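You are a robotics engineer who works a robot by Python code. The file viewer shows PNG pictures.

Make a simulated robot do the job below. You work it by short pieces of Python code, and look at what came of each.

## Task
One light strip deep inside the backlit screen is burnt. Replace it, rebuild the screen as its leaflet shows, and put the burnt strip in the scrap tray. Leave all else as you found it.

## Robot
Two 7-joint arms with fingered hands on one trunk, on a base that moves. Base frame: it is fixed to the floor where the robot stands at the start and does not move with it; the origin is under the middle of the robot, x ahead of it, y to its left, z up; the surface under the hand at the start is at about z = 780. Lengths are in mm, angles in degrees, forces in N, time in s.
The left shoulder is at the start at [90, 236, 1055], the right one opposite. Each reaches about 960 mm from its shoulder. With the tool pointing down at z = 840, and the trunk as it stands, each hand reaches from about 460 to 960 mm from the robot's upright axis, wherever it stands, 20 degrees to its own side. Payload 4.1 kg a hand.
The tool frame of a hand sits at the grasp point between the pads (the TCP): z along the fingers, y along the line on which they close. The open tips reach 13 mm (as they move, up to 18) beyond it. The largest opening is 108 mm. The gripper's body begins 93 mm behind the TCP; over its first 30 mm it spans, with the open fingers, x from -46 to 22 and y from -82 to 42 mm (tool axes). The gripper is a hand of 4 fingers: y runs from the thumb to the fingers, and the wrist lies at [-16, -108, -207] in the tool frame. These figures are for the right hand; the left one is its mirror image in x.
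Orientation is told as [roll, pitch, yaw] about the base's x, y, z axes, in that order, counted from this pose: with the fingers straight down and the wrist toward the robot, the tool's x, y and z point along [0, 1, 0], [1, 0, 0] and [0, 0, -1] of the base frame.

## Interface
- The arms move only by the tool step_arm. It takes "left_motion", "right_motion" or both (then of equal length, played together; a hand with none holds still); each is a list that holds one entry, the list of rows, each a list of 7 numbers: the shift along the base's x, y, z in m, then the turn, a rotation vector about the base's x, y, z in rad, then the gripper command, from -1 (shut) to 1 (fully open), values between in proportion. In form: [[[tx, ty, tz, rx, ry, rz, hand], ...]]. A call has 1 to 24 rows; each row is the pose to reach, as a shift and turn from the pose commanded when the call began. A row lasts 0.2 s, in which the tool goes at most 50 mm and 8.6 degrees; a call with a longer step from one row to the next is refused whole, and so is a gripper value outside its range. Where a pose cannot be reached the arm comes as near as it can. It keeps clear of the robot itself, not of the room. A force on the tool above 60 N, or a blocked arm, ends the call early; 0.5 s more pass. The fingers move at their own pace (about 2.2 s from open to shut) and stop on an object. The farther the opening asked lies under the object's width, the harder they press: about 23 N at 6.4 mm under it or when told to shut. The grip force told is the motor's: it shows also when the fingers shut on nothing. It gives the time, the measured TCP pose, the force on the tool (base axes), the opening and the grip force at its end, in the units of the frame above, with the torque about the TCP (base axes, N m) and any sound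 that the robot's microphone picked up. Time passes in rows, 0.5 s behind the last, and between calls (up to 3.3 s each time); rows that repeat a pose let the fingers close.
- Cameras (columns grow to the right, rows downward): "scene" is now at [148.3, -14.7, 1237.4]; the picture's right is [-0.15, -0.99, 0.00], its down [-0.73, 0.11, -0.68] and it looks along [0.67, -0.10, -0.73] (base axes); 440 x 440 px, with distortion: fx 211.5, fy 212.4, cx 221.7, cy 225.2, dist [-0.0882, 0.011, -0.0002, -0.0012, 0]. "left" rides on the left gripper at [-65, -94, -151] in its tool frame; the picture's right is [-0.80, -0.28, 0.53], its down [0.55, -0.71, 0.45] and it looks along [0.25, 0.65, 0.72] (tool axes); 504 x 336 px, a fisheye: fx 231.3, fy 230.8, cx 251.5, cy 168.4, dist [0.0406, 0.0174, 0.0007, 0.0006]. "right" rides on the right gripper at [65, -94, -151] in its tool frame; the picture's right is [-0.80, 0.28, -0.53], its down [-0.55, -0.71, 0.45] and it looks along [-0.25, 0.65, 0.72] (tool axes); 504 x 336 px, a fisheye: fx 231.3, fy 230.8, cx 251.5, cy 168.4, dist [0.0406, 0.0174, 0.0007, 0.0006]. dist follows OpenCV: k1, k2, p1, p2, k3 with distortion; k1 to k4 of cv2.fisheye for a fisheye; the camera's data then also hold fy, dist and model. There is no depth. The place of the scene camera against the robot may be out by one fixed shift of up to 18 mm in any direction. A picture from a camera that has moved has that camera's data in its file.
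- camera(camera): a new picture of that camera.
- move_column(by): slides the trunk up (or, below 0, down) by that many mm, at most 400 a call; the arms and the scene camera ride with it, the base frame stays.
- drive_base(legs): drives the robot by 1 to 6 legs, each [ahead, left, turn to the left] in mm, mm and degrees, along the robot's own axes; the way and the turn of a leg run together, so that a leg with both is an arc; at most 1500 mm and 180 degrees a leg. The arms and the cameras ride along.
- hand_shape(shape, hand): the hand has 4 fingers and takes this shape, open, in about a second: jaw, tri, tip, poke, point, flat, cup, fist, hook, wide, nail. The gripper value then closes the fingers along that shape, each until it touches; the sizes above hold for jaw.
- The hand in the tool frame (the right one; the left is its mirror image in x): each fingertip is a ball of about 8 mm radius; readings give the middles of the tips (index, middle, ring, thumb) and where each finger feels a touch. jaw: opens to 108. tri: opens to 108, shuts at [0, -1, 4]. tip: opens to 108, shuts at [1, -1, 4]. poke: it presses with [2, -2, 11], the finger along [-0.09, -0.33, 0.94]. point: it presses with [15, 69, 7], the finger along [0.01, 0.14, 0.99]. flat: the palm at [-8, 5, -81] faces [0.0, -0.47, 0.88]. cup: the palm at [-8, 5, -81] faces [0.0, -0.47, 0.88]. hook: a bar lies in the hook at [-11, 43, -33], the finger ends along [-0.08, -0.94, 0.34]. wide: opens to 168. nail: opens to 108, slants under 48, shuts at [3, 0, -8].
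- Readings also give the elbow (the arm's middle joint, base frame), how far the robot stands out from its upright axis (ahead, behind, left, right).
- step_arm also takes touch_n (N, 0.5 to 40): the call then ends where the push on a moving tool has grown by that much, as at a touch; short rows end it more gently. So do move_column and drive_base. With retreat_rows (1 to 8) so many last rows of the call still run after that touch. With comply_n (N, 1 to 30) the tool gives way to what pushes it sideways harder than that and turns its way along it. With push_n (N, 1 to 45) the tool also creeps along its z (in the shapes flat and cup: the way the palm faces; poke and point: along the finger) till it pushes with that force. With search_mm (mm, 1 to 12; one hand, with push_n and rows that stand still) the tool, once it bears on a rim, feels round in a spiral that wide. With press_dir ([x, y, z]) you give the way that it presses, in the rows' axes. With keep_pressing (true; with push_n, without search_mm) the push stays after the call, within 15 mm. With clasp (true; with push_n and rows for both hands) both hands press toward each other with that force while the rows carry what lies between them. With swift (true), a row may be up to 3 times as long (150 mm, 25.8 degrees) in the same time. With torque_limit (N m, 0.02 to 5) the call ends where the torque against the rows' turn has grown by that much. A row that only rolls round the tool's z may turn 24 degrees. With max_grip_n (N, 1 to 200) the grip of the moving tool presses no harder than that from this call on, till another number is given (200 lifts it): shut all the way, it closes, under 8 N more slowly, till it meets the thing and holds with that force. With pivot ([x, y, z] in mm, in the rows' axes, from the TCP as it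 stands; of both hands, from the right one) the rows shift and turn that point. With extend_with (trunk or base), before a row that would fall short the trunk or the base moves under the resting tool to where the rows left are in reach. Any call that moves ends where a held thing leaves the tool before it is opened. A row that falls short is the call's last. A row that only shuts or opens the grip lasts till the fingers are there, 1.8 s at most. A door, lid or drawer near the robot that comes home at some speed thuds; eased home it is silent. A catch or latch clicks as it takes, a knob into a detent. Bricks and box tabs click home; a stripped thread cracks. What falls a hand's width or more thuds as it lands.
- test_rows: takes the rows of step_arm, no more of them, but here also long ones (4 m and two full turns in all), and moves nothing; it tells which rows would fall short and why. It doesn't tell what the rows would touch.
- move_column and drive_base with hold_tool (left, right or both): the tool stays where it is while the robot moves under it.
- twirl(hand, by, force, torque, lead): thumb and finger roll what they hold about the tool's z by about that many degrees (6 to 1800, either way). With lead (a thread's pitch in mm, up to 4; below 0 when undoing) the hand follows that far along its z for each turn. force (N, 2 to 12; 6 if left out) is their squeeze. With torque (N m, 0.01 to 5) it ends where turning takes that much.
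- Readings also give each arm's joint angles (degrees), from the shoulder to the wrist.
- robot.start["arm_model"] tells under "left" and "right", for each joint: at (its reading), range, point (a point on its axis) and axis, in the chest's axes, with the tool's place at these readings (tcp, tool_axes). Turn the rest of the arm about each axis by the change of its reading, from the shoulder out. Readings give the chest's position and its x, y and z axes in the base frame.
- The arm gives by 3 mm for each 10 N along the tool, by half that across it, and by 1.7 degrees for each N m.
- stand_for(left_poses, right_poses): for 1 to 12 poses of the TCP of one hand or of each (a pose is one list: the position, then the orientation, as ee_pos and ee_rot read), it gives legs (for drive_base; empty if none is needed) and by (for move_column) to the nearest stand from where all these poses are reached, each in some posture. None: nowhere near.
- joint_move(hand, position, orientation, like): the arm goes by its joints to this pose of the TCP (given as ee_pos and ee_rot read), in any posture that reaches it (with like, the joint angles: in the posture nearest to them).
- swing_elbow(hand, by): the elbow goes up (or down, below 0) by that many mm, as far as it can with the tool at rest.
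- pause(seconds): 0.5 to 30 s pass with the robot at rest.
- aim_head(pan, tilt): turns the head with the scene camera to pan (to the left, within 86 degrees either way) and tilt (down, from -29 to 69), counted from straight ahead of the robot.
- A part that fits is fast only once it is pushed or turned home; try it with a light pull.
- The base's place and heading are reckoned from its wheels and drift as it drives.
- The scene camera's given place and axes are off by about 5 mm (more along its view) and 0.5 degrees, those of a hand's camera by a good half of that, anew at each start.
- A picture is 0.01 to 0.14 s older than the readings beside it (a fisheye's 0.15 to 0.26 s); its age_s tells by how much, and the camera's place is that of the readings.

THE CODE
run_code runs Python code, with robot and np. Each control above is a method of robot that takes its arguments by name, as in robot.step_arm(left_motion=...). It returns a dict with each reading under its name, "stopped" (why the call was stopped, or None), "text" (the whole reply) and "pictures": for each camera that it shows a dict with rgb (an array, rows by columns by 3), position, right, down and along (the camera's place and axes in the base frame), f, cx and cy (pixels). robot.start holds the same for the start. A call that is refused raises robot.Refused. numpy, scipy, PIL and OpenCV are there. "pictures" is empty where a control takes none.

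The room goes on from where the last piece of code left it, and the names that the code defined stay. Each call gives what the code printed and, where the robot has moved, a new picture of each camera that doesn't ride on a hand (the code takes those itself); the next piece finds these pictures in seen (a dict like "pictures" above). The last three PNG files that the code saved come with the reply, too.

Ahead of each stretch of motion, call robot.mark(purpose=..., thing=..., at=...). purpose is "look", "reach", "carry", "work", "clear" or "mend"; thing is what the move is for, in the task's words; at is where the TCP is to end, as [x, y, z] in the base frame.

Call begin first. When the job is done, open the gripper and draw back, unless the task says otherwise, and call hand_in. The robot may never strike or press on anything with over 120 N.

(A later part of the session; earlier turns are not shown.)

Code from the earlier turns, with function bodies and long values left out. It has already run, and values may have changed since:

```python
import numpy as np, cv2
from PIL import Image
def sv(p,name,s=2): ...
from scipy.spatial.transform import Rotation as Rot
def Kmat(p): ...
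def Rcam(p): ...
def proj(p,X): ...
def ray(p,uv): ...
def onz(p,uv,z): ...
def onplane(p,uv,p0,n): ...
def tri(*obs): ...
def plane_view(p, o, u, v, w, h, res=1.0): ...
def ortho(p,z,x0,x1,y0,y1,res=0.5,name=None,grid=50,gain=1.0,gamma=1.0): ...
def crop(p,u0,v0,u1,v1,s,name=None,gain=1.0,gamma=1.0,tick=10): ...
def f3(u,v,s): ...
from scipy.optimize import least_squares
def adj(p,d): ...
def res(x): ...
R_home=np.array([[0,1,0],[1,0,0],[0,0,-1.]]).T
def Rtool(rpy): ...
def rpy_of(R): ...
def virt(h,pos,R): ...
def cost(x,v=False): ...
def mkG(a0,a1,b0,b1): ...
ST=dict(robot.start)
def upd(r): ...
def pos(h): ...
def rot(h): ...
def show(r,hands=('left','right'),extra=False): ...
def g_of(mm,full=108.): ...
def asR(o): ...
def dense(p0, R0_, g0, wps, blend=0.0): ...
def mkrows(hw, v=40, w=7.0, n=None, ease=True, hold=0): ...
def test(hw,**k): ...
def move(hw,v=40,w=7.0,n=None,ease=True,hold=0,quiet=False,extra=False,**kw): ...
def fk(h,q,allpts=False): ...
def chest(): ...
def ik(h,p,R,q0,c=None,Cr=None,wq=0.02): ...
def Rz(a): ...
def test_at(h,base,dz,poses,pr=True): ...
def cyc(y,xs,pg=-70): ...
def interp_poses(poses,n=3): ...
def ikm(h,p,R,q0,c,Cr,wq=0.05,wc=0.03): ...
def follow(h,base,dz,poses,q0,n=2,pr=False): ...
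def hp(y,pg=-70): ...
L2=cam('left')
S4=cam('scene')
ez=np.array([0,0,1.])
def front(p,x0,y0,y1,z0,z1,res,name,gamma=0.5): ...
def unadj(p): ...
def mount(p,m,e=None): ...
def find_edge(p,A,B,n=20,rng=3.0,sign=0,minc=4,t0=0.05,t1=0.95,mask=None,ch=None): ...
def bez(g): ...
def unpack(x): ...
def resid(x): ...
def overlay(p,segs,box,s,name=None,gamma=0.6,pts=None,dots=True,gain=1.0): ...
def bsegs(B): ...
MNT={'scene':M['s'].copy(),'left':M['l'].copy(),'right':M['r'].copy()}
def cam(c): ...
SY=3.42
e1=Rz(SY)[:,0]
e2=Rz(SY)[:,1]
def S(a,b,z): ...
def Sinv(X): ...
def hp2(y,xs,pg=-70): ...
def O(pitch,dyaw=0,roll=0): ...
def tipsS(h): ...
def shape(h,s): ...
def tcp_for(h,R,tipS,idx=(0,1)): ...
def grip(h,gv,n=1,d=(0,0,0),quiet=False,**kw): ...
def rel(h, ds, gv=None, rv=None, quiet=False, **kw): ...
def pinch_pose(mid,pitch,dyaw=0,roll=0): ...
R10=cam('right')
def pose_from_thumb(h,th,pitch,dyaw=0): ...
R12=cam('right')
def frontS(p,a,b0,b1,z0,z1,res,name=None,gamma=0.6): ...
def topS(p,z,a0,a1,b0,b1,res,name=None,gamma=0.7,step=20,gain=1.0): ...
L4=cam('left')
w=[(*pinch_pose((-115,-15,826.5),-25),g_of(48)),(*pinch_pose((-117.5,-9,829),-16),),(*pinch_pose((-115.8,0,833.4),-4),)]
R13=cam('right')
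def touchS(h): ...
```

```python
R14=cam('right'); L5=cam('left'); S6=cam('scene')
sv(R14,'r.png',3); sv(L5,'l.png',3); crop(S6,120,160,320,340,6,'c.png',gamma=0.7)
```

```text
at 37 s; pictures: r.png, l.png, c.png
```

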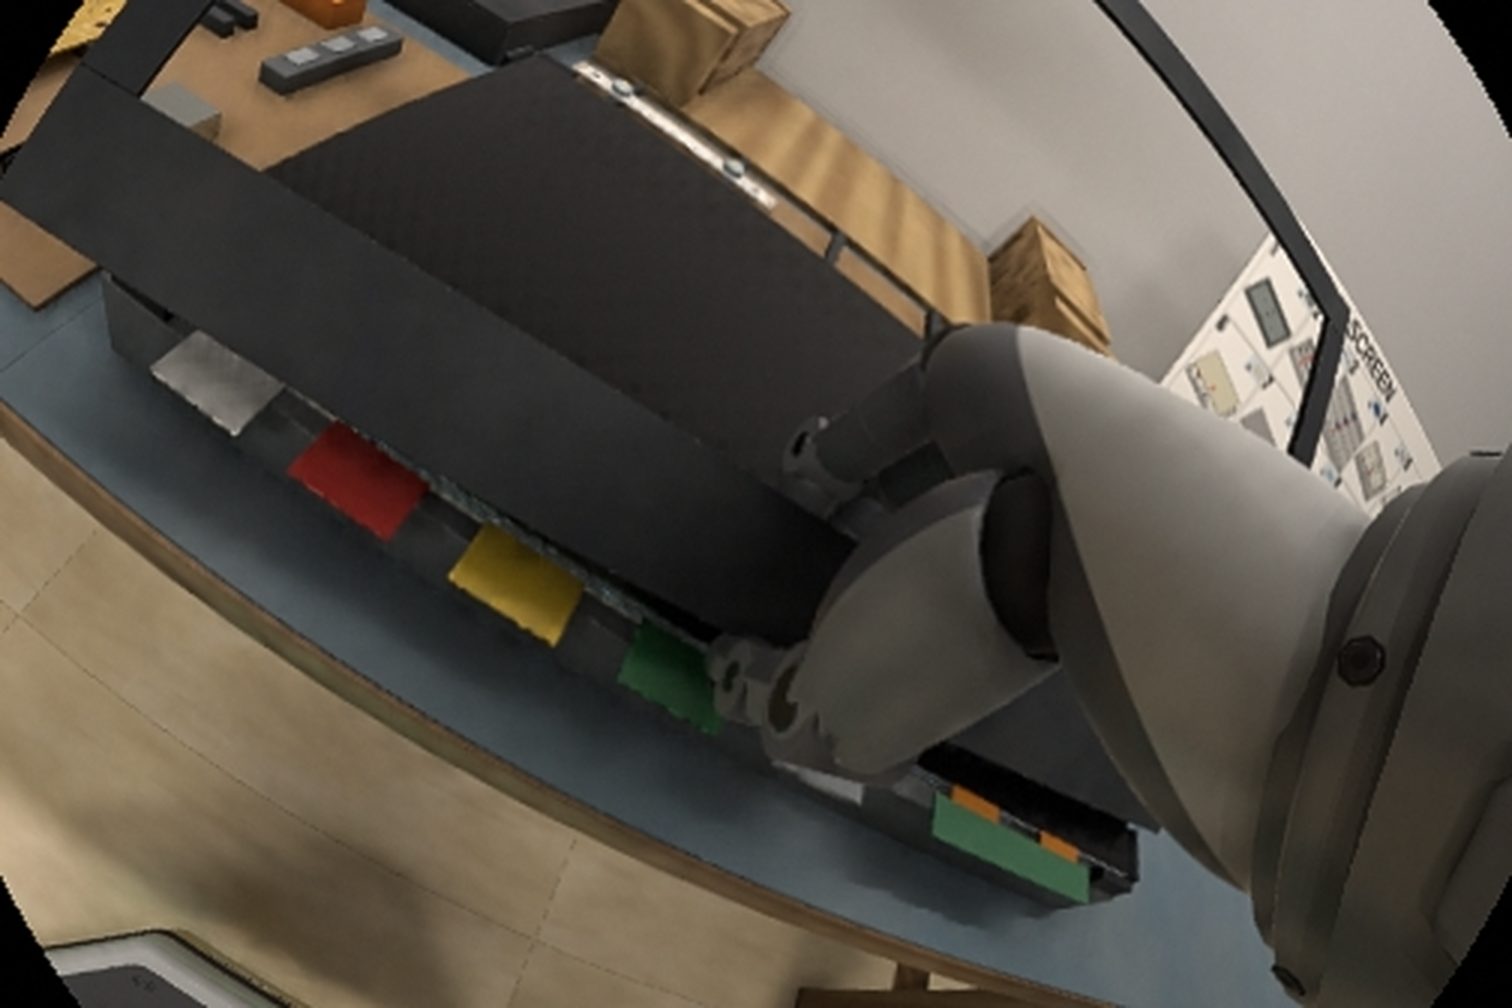

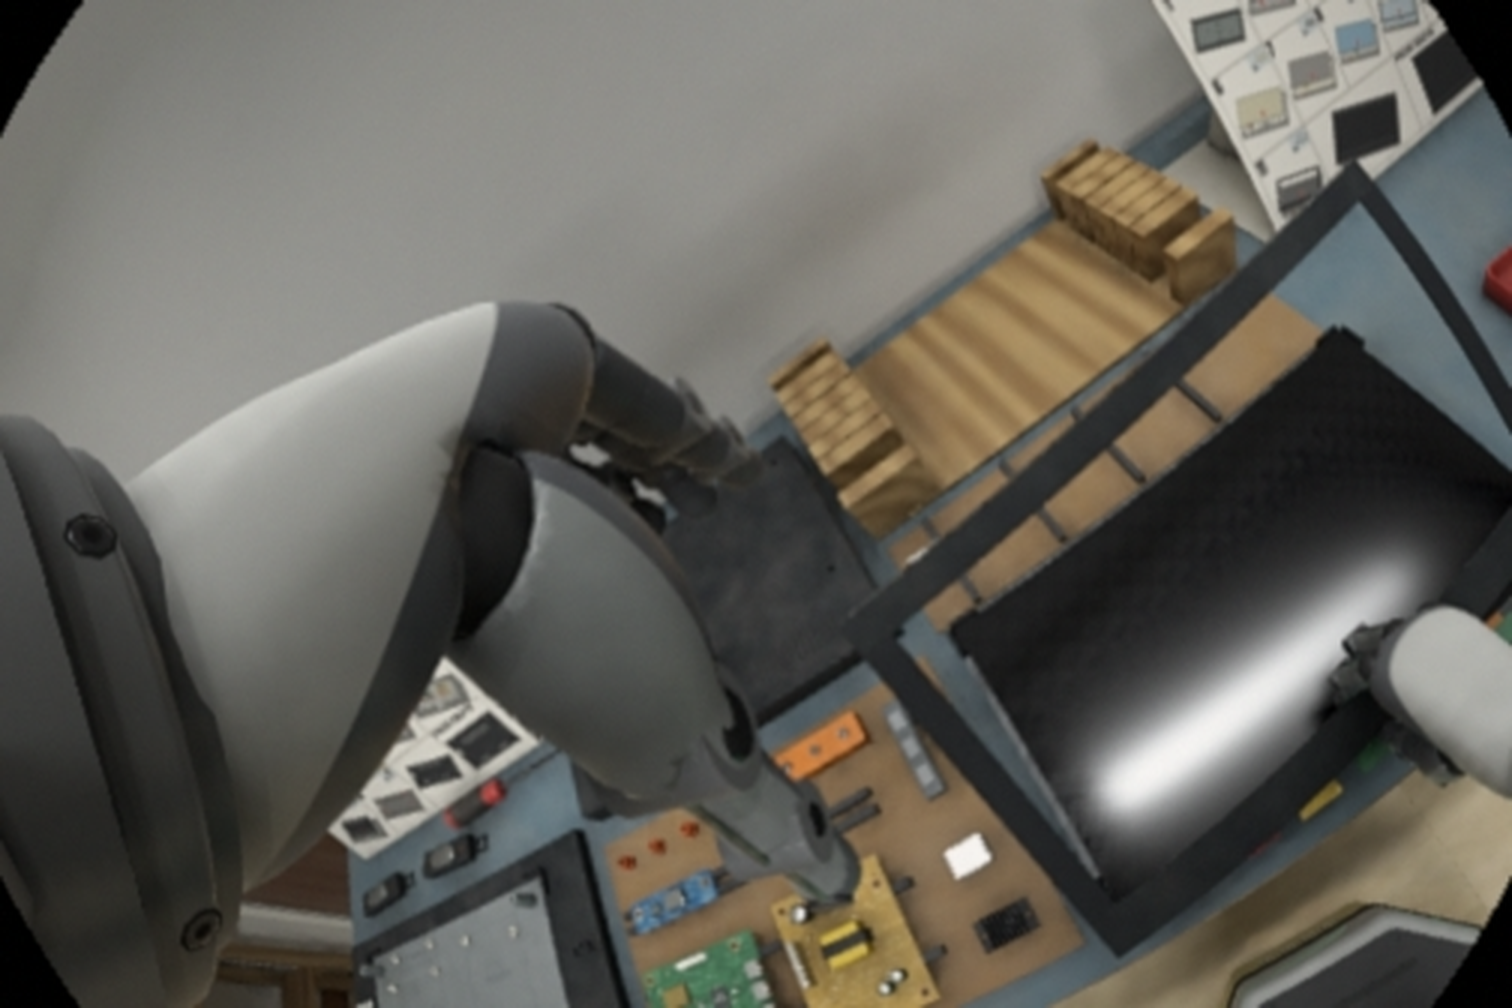

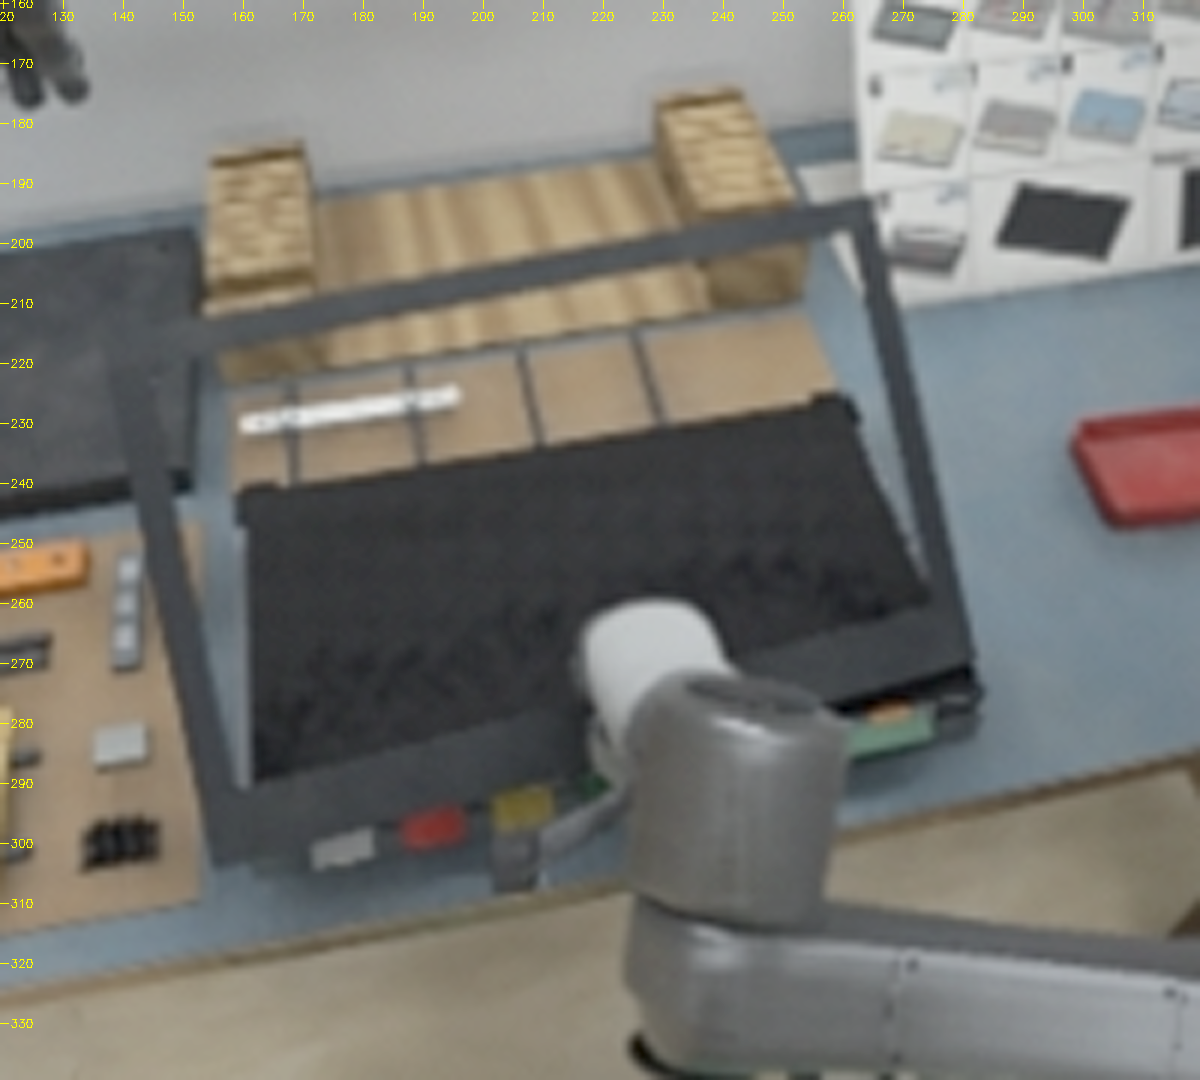

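```python
RS=Rz(SY)
def body(pose):  # pose: a,b,z, roll(about a), pitch(about b), yaw ; returns R,t in base
    return RS@Rot.from_euler('xyz',pose[3:6],degrees=True).as_matrix(),S(*pose[:3])
def bpts(pose,X):
    R,t=body(pose); return t+np.asarray(X,float)@R.T
def fitpose(p0,pobs_,edges=(),iters=2,rng=3,prior=None,pr=True,**ek):
    x=np.array(p0,float); EO_=[]
    def f(x):
        r=[]
        for p,X,uv in pobs_: r+=list((proj(p,bpts(x,X))-uv)/(1.0 if not EO_ else 2.0))
        for p,A,B_,ts,uv,nn in EO_: r+=list(((proj(p,bpts(x,A+(B_-A)*ts[:,None]))-uv)*nn).sum(1)/0.7)
        if prior is not None: r+=list((x-p0)/np.array(prior))
        return np.array(r)
    if pobs_: x=least_squares(f,x,loss='soft_l1').x
    for it in range(iters if edges else 0):
        EO_=[]
        for e in edges:
            p,A,B_=e[:3]; A=np.array(A,float);B_=np.array(B_,float); kw=dict(ek); kw.update(e[3] if len(e)>3 else {})
            o=find_edge(p,bpts(x,A),bpts(x,B_),rng=rng if it==0 else 2,**kw)
            if o: EO_.append((p,A,B_,np.array([k[0] for k in o]),np.array([k[1] for k in o]),np.array([k[2] for k in o])))
        x=least_squares(f,x,loss='cauchy').x
    if pr:
        print('pose',x.round(1),'rms',np.sqrt(np.mean(f(x)**2)).round(2))
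        if pobs_: print(' pts',[(proj(p,bpts(x,X))-uv).round(1).tolist() for p,X,uv in pobs_])
        if EO_: print(' edges',[(len(ts),round(float(np.median(((proj(p,bpts(x,A+(B_-A)*ts[:,None]))-uv)*nn).sum(1))),1)) for p,A,B_,ts,uv,nn in EO_])
    return x
BZ=dict(ofl=(139.5,219,0),ofr=(139.5,-219,0),onl=(-142.5,219,0),onr=(-142.5,-219,0),ifl=(118,198,0),ifr=(118,-198,0),inl=(-104,198,0),inr=(-104,-198,0))
po=[(L5,BZ['ofr'],f3(1355,160,3)),(L5,BZ['ifr'],f3(1360,200,3)),(L5,BZ['ofl'],f3(845,627,3)),(L5,BZ['ifl'],f3(897,637,3)),(L5,BZ['onl'],f3(1121,957,3)),(L5,BZ['inl'],f3(1117,895,3)),
(S6,BZ['ofr'],(264.5,192.3)),(S6,BZ['onl'],(155.3,304)),(S6,BZ['onr'],(282.3,269)),(R14,BZ['ifr'],f3(1327,318,3)),(R14,BZ['inl'],f3(140,97,3))]
bz=fitpose([0,0,920,0,-35,0],po)
for k in BZ: print(k,Sinv(bpts(bz,BZ[k])).round(0),Sinv(bpts(bz,np.array(BZ[k])+[0,0,-15])).round(0))
print(Sinv(bpts(bz,[[-142.5,0,0],[-142.5,0,-15],[-104,0,0]])))
```

```text
pose [-10.2  12.5 931.6   3.  -39.8   4.7] rms 0.91
 pts [[0.2, -0.7], [0.4, 0.4], [-1.9, 0.2], [-0.2, -1.2], [-0.2, 0.7], [0.6, 2.7], [-0.5, -0.7], [-0.0, 1.3], [-0.7, 0.3], [-0.2, 0.2], [0.8, 0.3]]
ofl [  71.  239. 1030.] [  81.  240. 1018.]
ofr [ 122. -196. 1012.] [ 132. -194. 1000.]
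onl [-145.  221.  849.] [-135.  222.  838.]
onr [ -94. -214.  832.] [ -84. -212.  820.]
ifl [  57.  216. 1015.] [  67.  218. 1004.]
ifr [ 103. -177.  999.] [ 113. -175.  988.]
inl [-113.  202.  873.] [-103.  204.  862.]
inr [ -67. -191.  857.] [ -57. -189.  846.]
[[-119.3     3.47  840.4 ]
 [-109.82    5.05  828.89]
 [ -89.82    5.91  865.04]]
at 37 s; pictures: none, as the robot has not moved
```

```python
def inhand(h,pose):
    R,t=body(pose); return rot(h).T@R, rot(h).T@(t-pos(h))
def hand_for(T,pose):
    R,t=body(pose); Rh=R@T[0].T; return t-Rh@T[1],Rh
def pose_now(h,T):
    R=rot(h)@T[0]; t=pos(h)+rot(h)@T[1]
    return np.r_[Sinv(t),Rot.from_matrix(RS.T@R).as_euler('xyz',degrees=True)]
Tb=inhand('right',bz)
w1=(pos('right')+30*ez,rot('right'))
w2=hand_for(Tb,[-15,-150,935,1,-20,2]); w3=hand_for(Tb,[-16,-467,860,0,0,0])
print(w3[0].round(0),rpy_of(w3[1]).round(0))
test({'right':[w1,w2,w3]},v=[15,30,30],w=4.5)
robot.mark(purpose='carry',thing='bezel of the screen',at=list(w3[0]))
r=move({'right':[w1,w2,w3]},v=[15,30,30],w=4.5,hold=2); print(touchS('right'))
R15=cam('right'); L6=cam('left'); S7=cam('scene')
pb=pose_now('right',Tb); print(pb)
def bzsegs(pose,col=(255,0,0)): return [(bpts(pose,BZ[a]),bpts(pose,BZ[b]),col) for a,b in [('ofl','ofr'),('ofr','onr'),('onr','onl'),('onl','ofl'),('ifl','ifr'),('ifr','inr'),('inr','inl'),('inl','ifl')]]
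overlay(R15,bzsegs(pb),(0,0,504,336),3,'r.png',gamma=0.8); overlay(S7,bzsegs(pb),(240,170,420,320),7,'c.png',gamma=0.8); sv(L6,'l.png',3)
```

```text
[ 466. -526.  853.] [-7. 36. -4.]
19 rows; every row is in reach
right fingertips at the last pose, as now bent (base frame): [[474.0, -518.0, 844.0], [473.0, -536.0, 849.0], [501.0, -547.0, 916.0], [458.0, -525.0, 858.0]]
t 42.5 stopped: None
  right [466.1, -524.1, 852.5] [-7.1, 35.4, -4.2] F [-0.7, -0.5, -0.2] T [-0.02, 0.02, 0.0] open 17.6 gf 0.9
  * left_mean force : [0.21, -0.01, 0.27]
  * right_mean force : [-0.02, -0.01, -0.78]
  * right_touch : [None, [-12.8, 36.1, -29.2], None, [4.8, -14.0, -8.0]]
  * right joints allow a turn about the tool's z of : [170.0, -110.0]
[None, [-112.0, -483.4, 856.5], None, [-163.9, -461.5, 866.6]]
[ -15.62 -465.28  860.3     0.16   -0.12   -0.1 ]
at 43 s; pictures: scene, r.png, c.png, l.png
```

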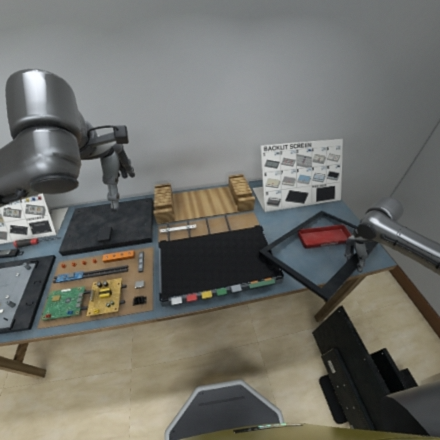

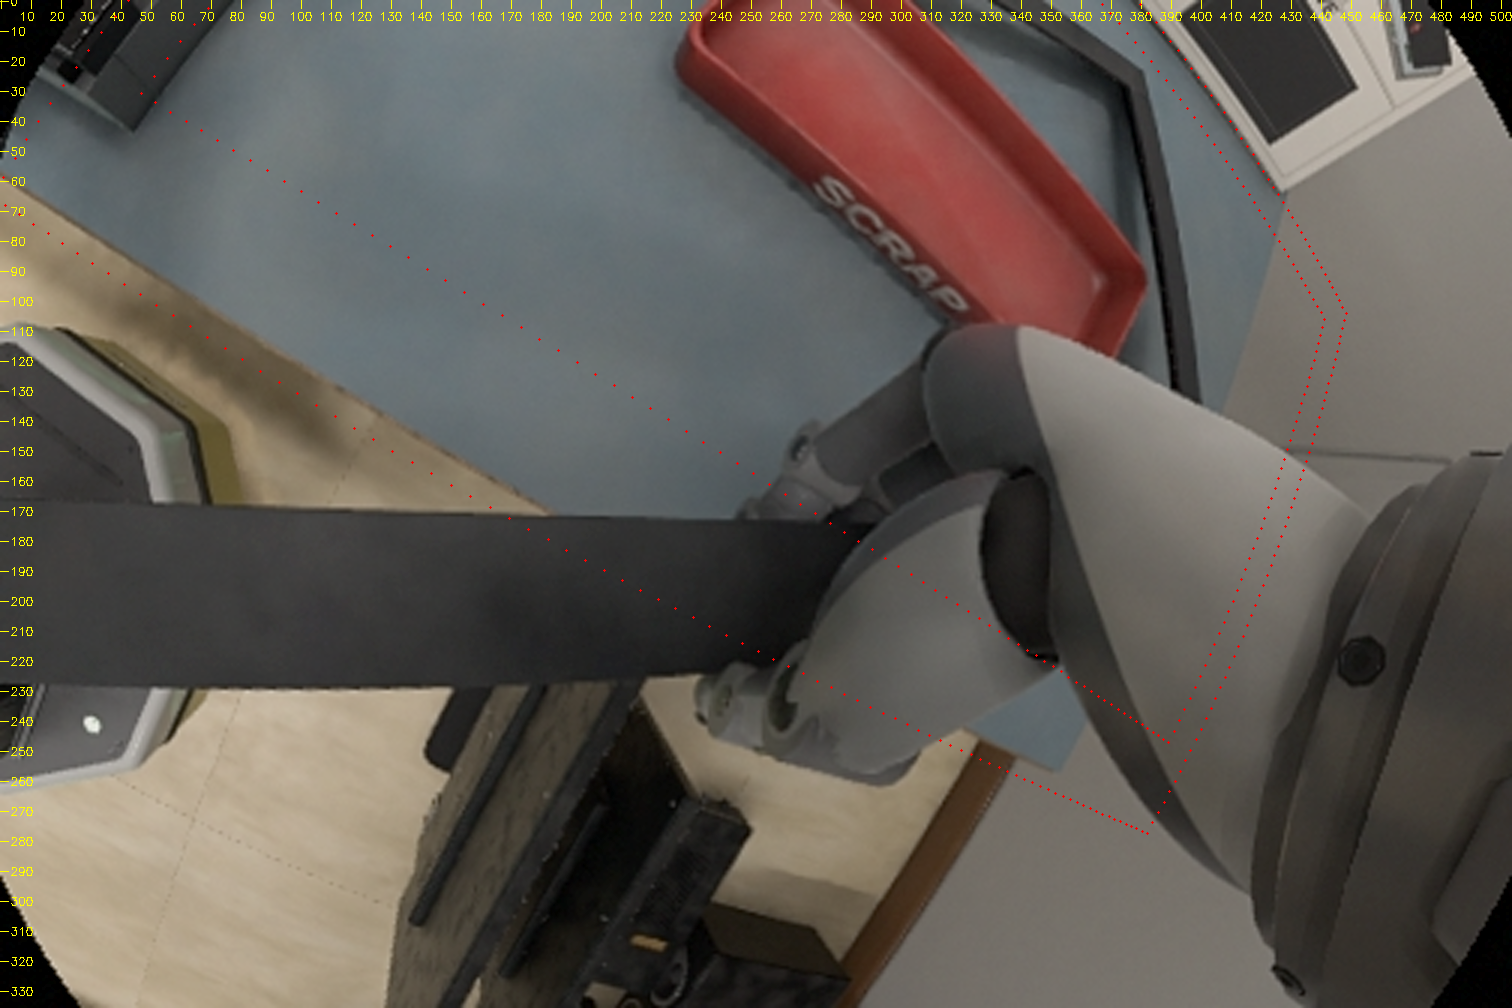

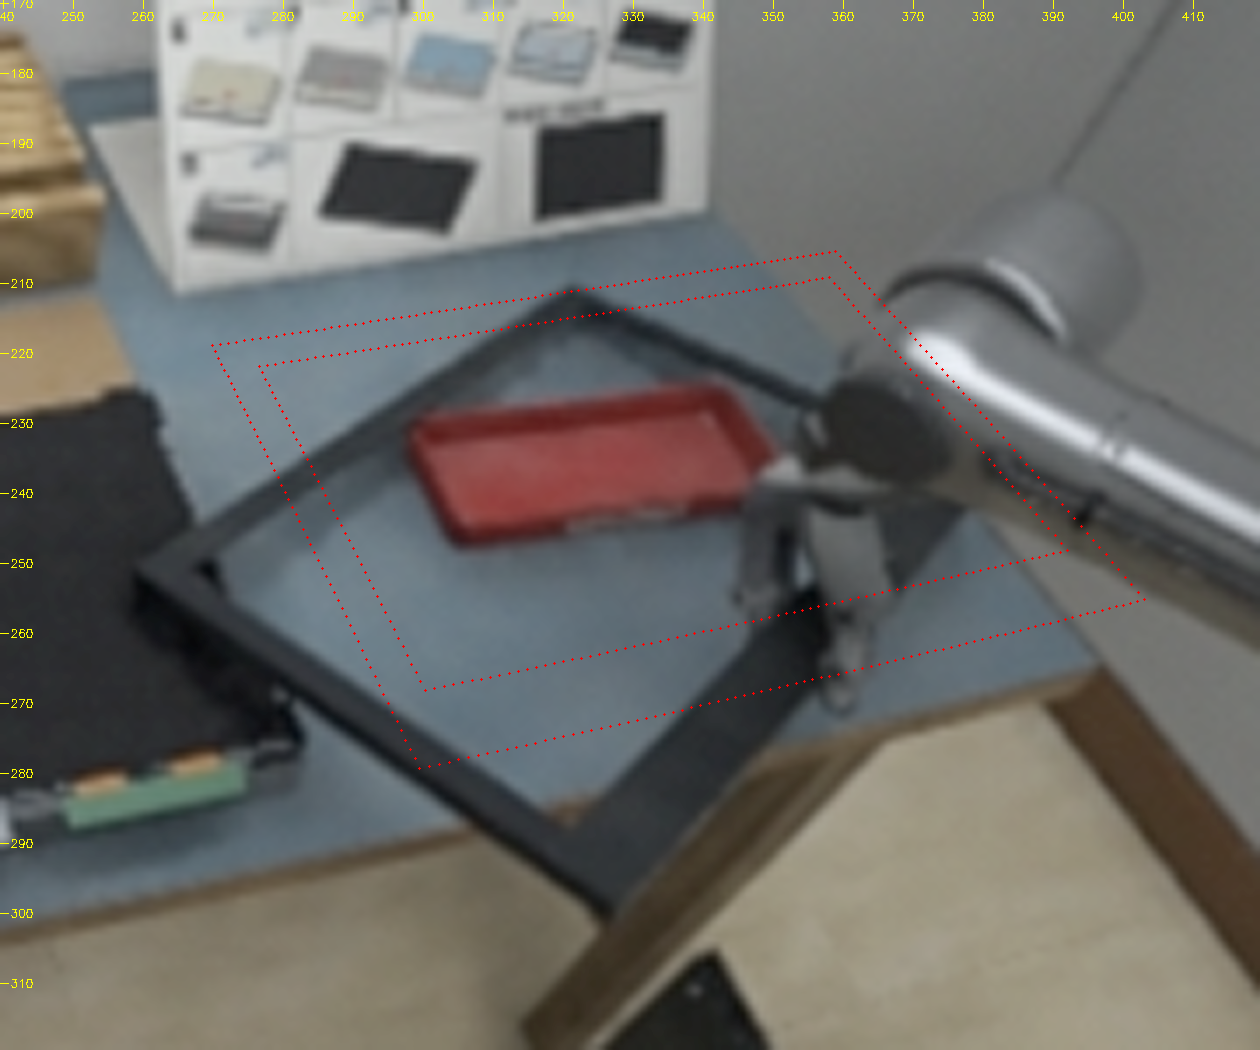

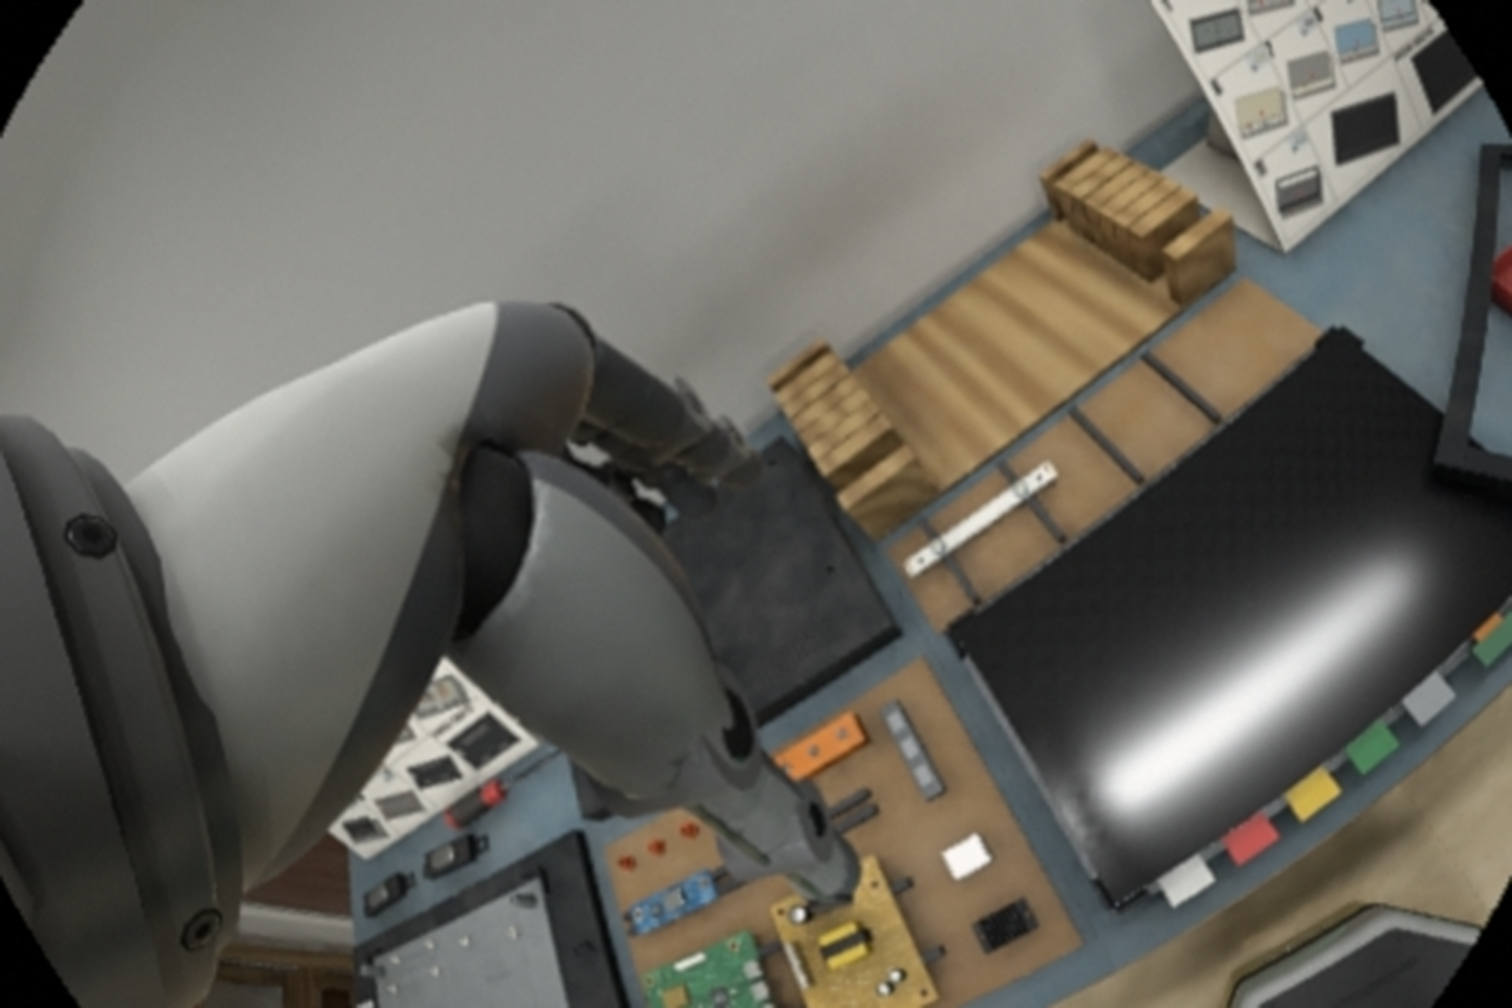

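```python
po=[(S7,BZ['ofl'],(259,251)),(S7,BZ['ofr'],(321.3,210.5)),(S7,BZ['onl'],(327,299)),(S7,BZ['inl'],(321,287.5)),
(L6,BZ['ofl'],f3(1437,463,3)),(L6,BZ['ofr'],f3(1483,145,3)),(L6,BZ['ifl'],f3(1470,438,3)),(R15,BZ['ofr'],f3(1142,72,3)),(R15,BZ['ifr'],f3(1123,88,3))]
bz=fitpose([-40,-400,850,0,0,40],po)
ed=[(R15,BZ['onl'],BZ['onr'],dict(t1=.45)),(R15,BZ['inl'],BZ['inr'],dict(t1=.42))]
bz=fitpose(bz,po,ed,rng=6)
for k in BZ: print(k,Sinv(bpts(bz,BZ[k])).round(0),Sinv(bpts(bz,np.array(BZ[k])+[0,0,-15])).round(0))
R_,t_=body(bz); print('tips in bezel',((pos('right')+np.array(ST['right_fingertips'])@rot('right').T-t_)@R_).round(1))
print('touch in bezel',[((pos('right')+rot('right')@np.array(k)-t_)@R_).round(1) for k in ST['right_touch'] if k is not None])
overlay(R15,bzsegs(bz),(0,0,504,336),3,'r.png',gamma=0.8)
Image.fromarray(np.vstack([topS(mount(unadj(S4),MNT['scene']),808,-40,120,-640,-320,0.4),topS(S7,808,-40,120,-640,-320,0.4)])).save('c.png')
```

```text
pose [ -33.7 -412.6  847.2    7.1   10.1   27.8] rms 0.84
 pts [[-0.6, -0.7], [-0.6, 0.3], [1.8, 0.4], [-0.0, 0.1], [-0.5, -0.7], [-0.1, -0.2], [-0.1, 2.4], [-0.6, 0.2], [1.0, 0.0]]
pose [ -32.2 -415.9  839.8    6.7    8.5   28. ] rms 0.63
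 pts [[0.1, -0.2], [-0.8, 0.0], [1.7, 2.0], [-0.0, 1.6], [-0.2, -0.6], [-0.9, -0.4], [0.0, 2.6], [-0.4, 0.3], [1.0, 0.4]]
 edges [(18, -0.0), (20, 0.1)]
ofl [  -9. -157.  845.] [ -12. -157.  830.]
ofr [ 189. -545.  794.] [ 186. -544.  779.]
onl [-256. -288.  886.] [-258. -288.  871.]
onr [ -58. -676.  835.] [ -60. -675.  821.]
ifl [ -19. -186.  845.] [ -21. -185.  831.]
ifr [ 160. -536.  799.] [ 158. -536.  785.]
inl [-212. -289.  878.] [-215. -289.  863.]
inr [ -34. -639.  832.] [ -36. -639.  817.]
tips in bezel [[-120.6   10.5  -20.2]
 [-130.4   -4.9  -19.3]
 [-130.8  -14.5   53.1]
 [-148.6   20.6   -4.6]]
touch in bezel [array([-103.6,  -21.8,    4.1]), array([-140.1,   22.2,    3.7])]
at 43 s; pictures: r.png, c.png
```

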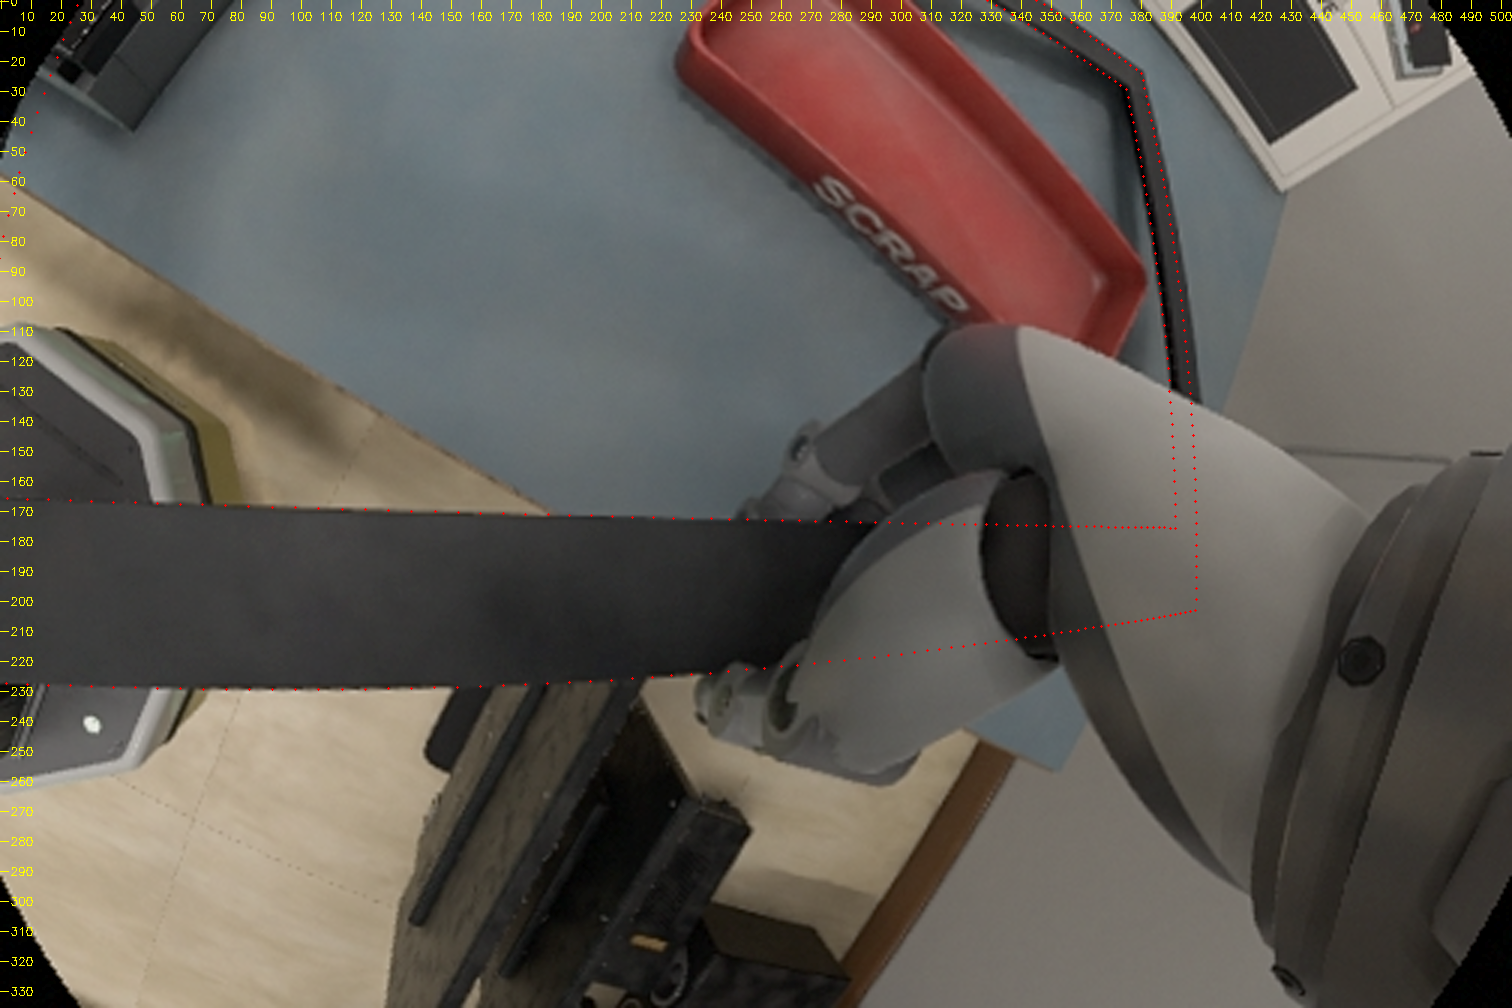

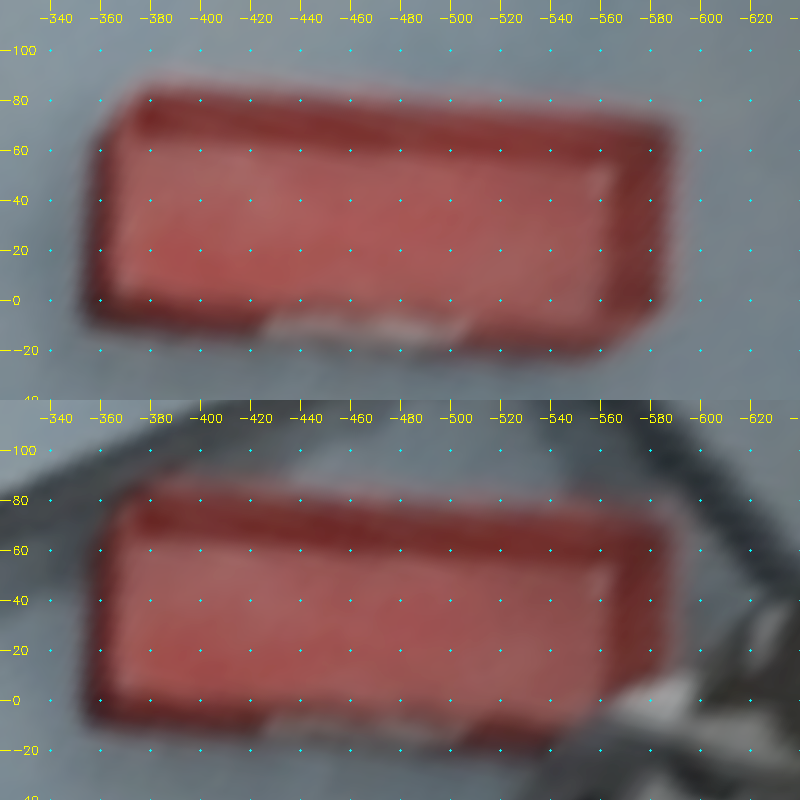

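```python
R_,t_=body(bz); Rh=R_@Rot.from_euler('y',30,degrees=True).as_matrix()@R_home
print(rpy_of(Rh)); test({'right':[(pos('right'),Rh)]})
robot.mark(purpose='mend',thing='bezel of the screen',at=list(pos('right')+2*ez))
r=move({'right':[(pos('right')+2*ez,Rh,g_of(11))]},w=5,hold=3,max_grip_n=12); print(ST['right_fingertips'])
R16=cam('right'); L7=cam('left'); S8=cam('scene')
sv(R16,'r.png',3); crop(S8,240,170,420,320,7,'c.png',gamma=0.8)
```

```text
[ 8.47 38.2  35.74]
6 rows; every row is in reach
right fingertips at the last pose, as now bent (base frame): [[468.0, -512.0, 841.0], [478.0, -528.0, 838.0], [509.0, -538.0, 902.0], [453.0, -534.0, 861.0]]
t 45.2 stopped: None
  right [465.7, -525.2, 854.6] [8.5, 38.4, 35.5] F [0.0, -0.4, -0.1] T [-0.1, 0.07, -0.04] open 13.3 gf 6.2
  * left_mean force : [-0.11, -0.16, 0.22]
  * right_mean force : [0.69, -0.53, -0.04]
  * right_touch : [[11.1, 22.4, -24.0], None, None, [0.2, -9.5, -7.3]]
  * right joints allow a turn about the tool's z of : [200.0, -90.0]
[[8.7, 14.1, 3.4], [-11.1, 7.7, 2.1], [-28.0, -4.0, -71.0], [0.7, -12.5, 2.2]]
at 45 s; pictures: scene, r.png, c.png
```

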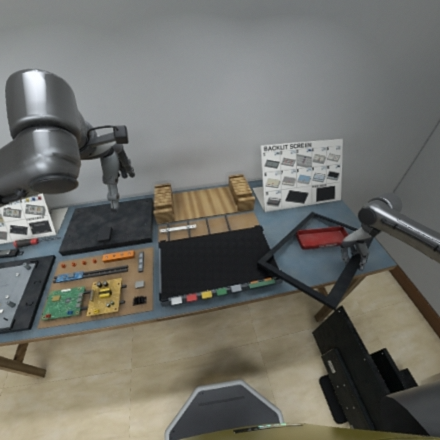

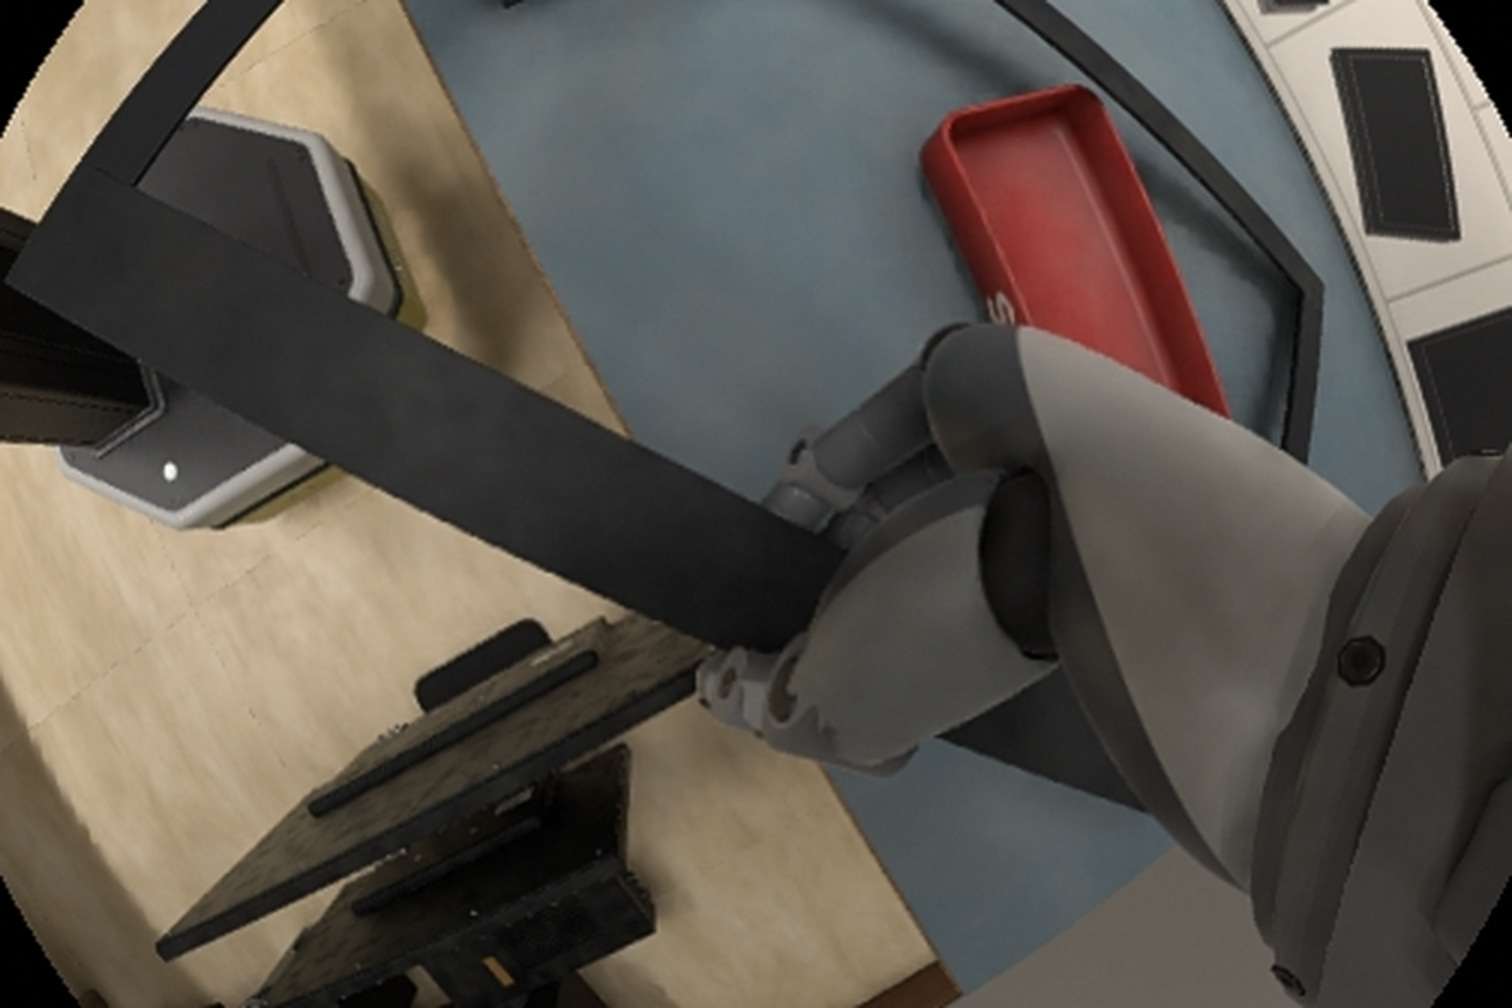

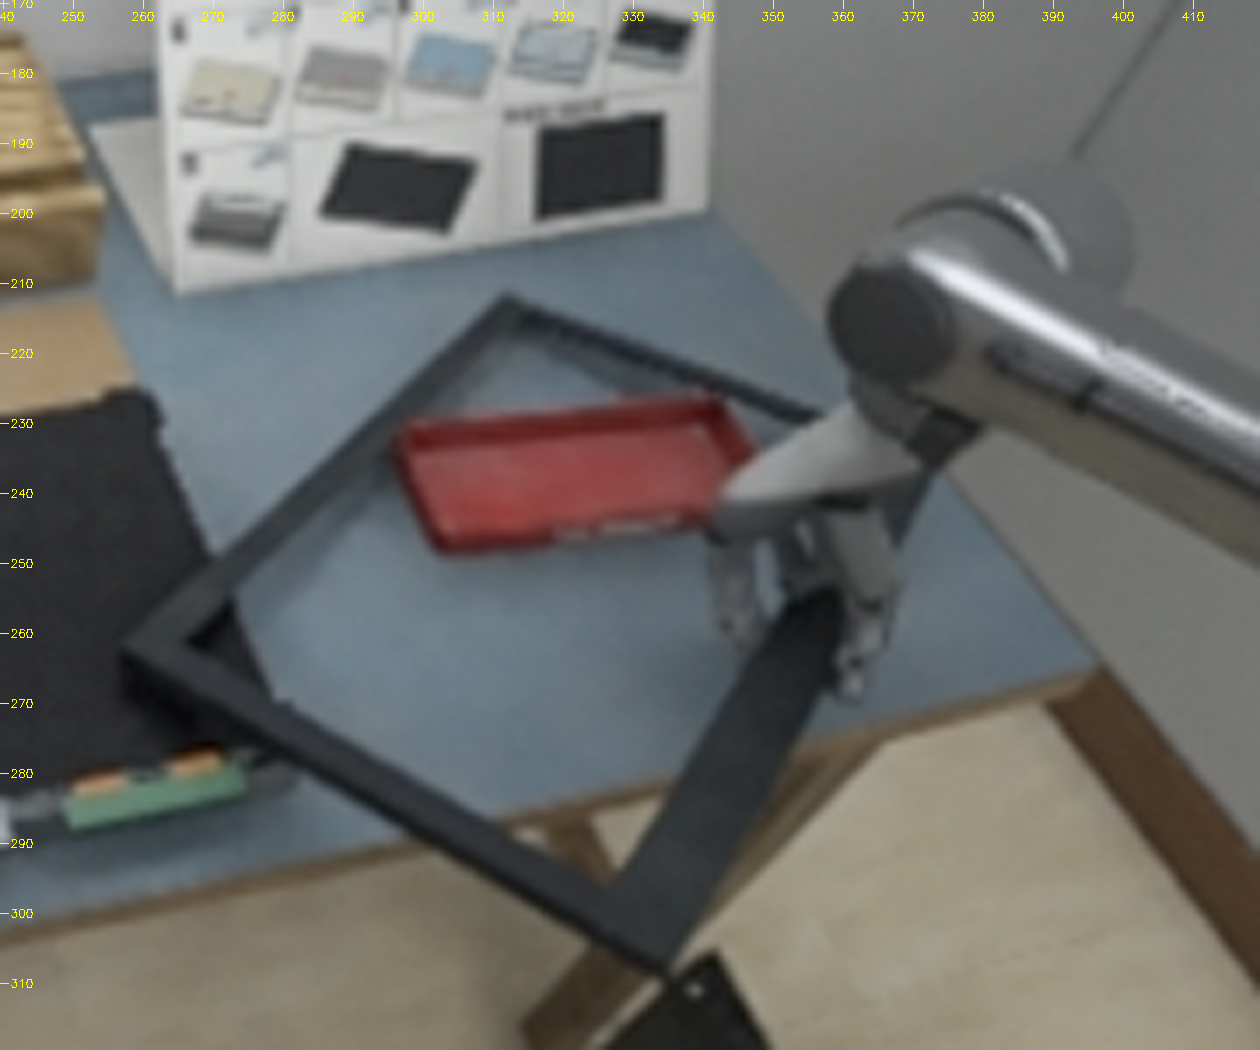

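```python
po=[(S8,BZ['ofl'],(257,262)),(S8,BZ['ofr'],(312,211.3)),(S8,BZ['onl'],(334.7,308)),(S8,BZ['inl'],(326.5,297)),(S8,BZ['ifl'],(266,261)),
(R16,BZ['ofr'],f3(1324,286,3)),(R16,BZ['ifr'],f3(1301,289,3)),(R16,BZ['onl'],f3(6,282,3)),(R16,BZ['inl'],f3(134,187,3))]
ed=[(R16,BZ['onl'],BZ['onr'],dict(t1=.42)),(R16,BZ['inl'],BZ['inr'],dict(t1=.42))]
bz=fitpose(bz,po,ed,rng=4)
for k in ('ofl','ofr','onl','onr'): print(k,Sinv(bpts(bz,np.array(BZ[k])+[0,0,-15])).round(0))
R_,t_=body(bz); print('tips in bezel',((pos('right')+np.array(ST['right_fingertips'])@rot('right').T-t_)@R_).round(1))
Tb=inhand('right',bz)
Rh=Rot.from_rotvec(-np.radians(25)*R_[:,1]).as_matrix()@rot('right')
robot.mark(purpose='mend',thing='bezel of the screen',at=list(pos('right')+15*ez))
r=move({'right':[(pos('right')+2*ez,rot('right'),g_of(4)),(pos('right')+15*ez,Rh)]},v=[1,10],w=4,hold=3,ease=False); print(ST['right_fingertips'])
R17=cam('right'); L8=cam('left'); S9=cam('scene'); pb=pose_now('right',Tb)
overlay(R17,bzsegs(pb),(0,0,504,336),3,'r.png',gamma=0.8); overlay(S9,bzsegs(pb),(240,160,420,330),7,'c.png',gamma=0.8)
```

```text
pose [ -46.8 -388.9  842.4    8.6    5.3   34.9] rms 0.58
 pts [[-0.6, -2.5], [-1.5, 0.4], [-0.1, 1.9], [-1.4, 0.5], [-1.1, -1.4], [-0.5, -3.0], [-0.5, -1.4], [1.3, 1.4], [0.6, -0.2]]
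 edges [(19, 0.1), (18, -0.0)]
ofl [ -57. -129.  847.]
ofr [ 186. -488.  782.]
onl [-287. -290.  873.]
onr [ -44. -648.  808.]
tips in bezel [[-126.6    4.8  -10.8]
 [-133.8  -14.2   -5.9]
 [-106.9  -33.3   62.5]
 [-149.3   -0.     4.5]]
t 48.1 stopped: None
  right [463.5, -527.0, 869.8] [10.1, 13.9, 32.3] F [0.7, 0.1, -1.0] T [-0.06, 0.1, 0.02] open 11.5 gf 11.7
  * left_mean force : [-0.17, -0.02, 0.13]
  * right_mean force : [0.13, 0.17, -0.88]
  * right_touch : [[10.1, 22.3, -24.5], [-10.4, 1.1, 1.8], None, [2.1, -10.1, -8.4]]
  * right joints allow a turn about the tool's z of : [170.0, -160.0]
[[10.6, 12.1, 3.0], [-10.0, 6.9, 2.1], [-28.0, -4.0, -71.0], [0.2, -10.8, 2.1]]
at 48 s; pictures: scene, r.png, c.png
```

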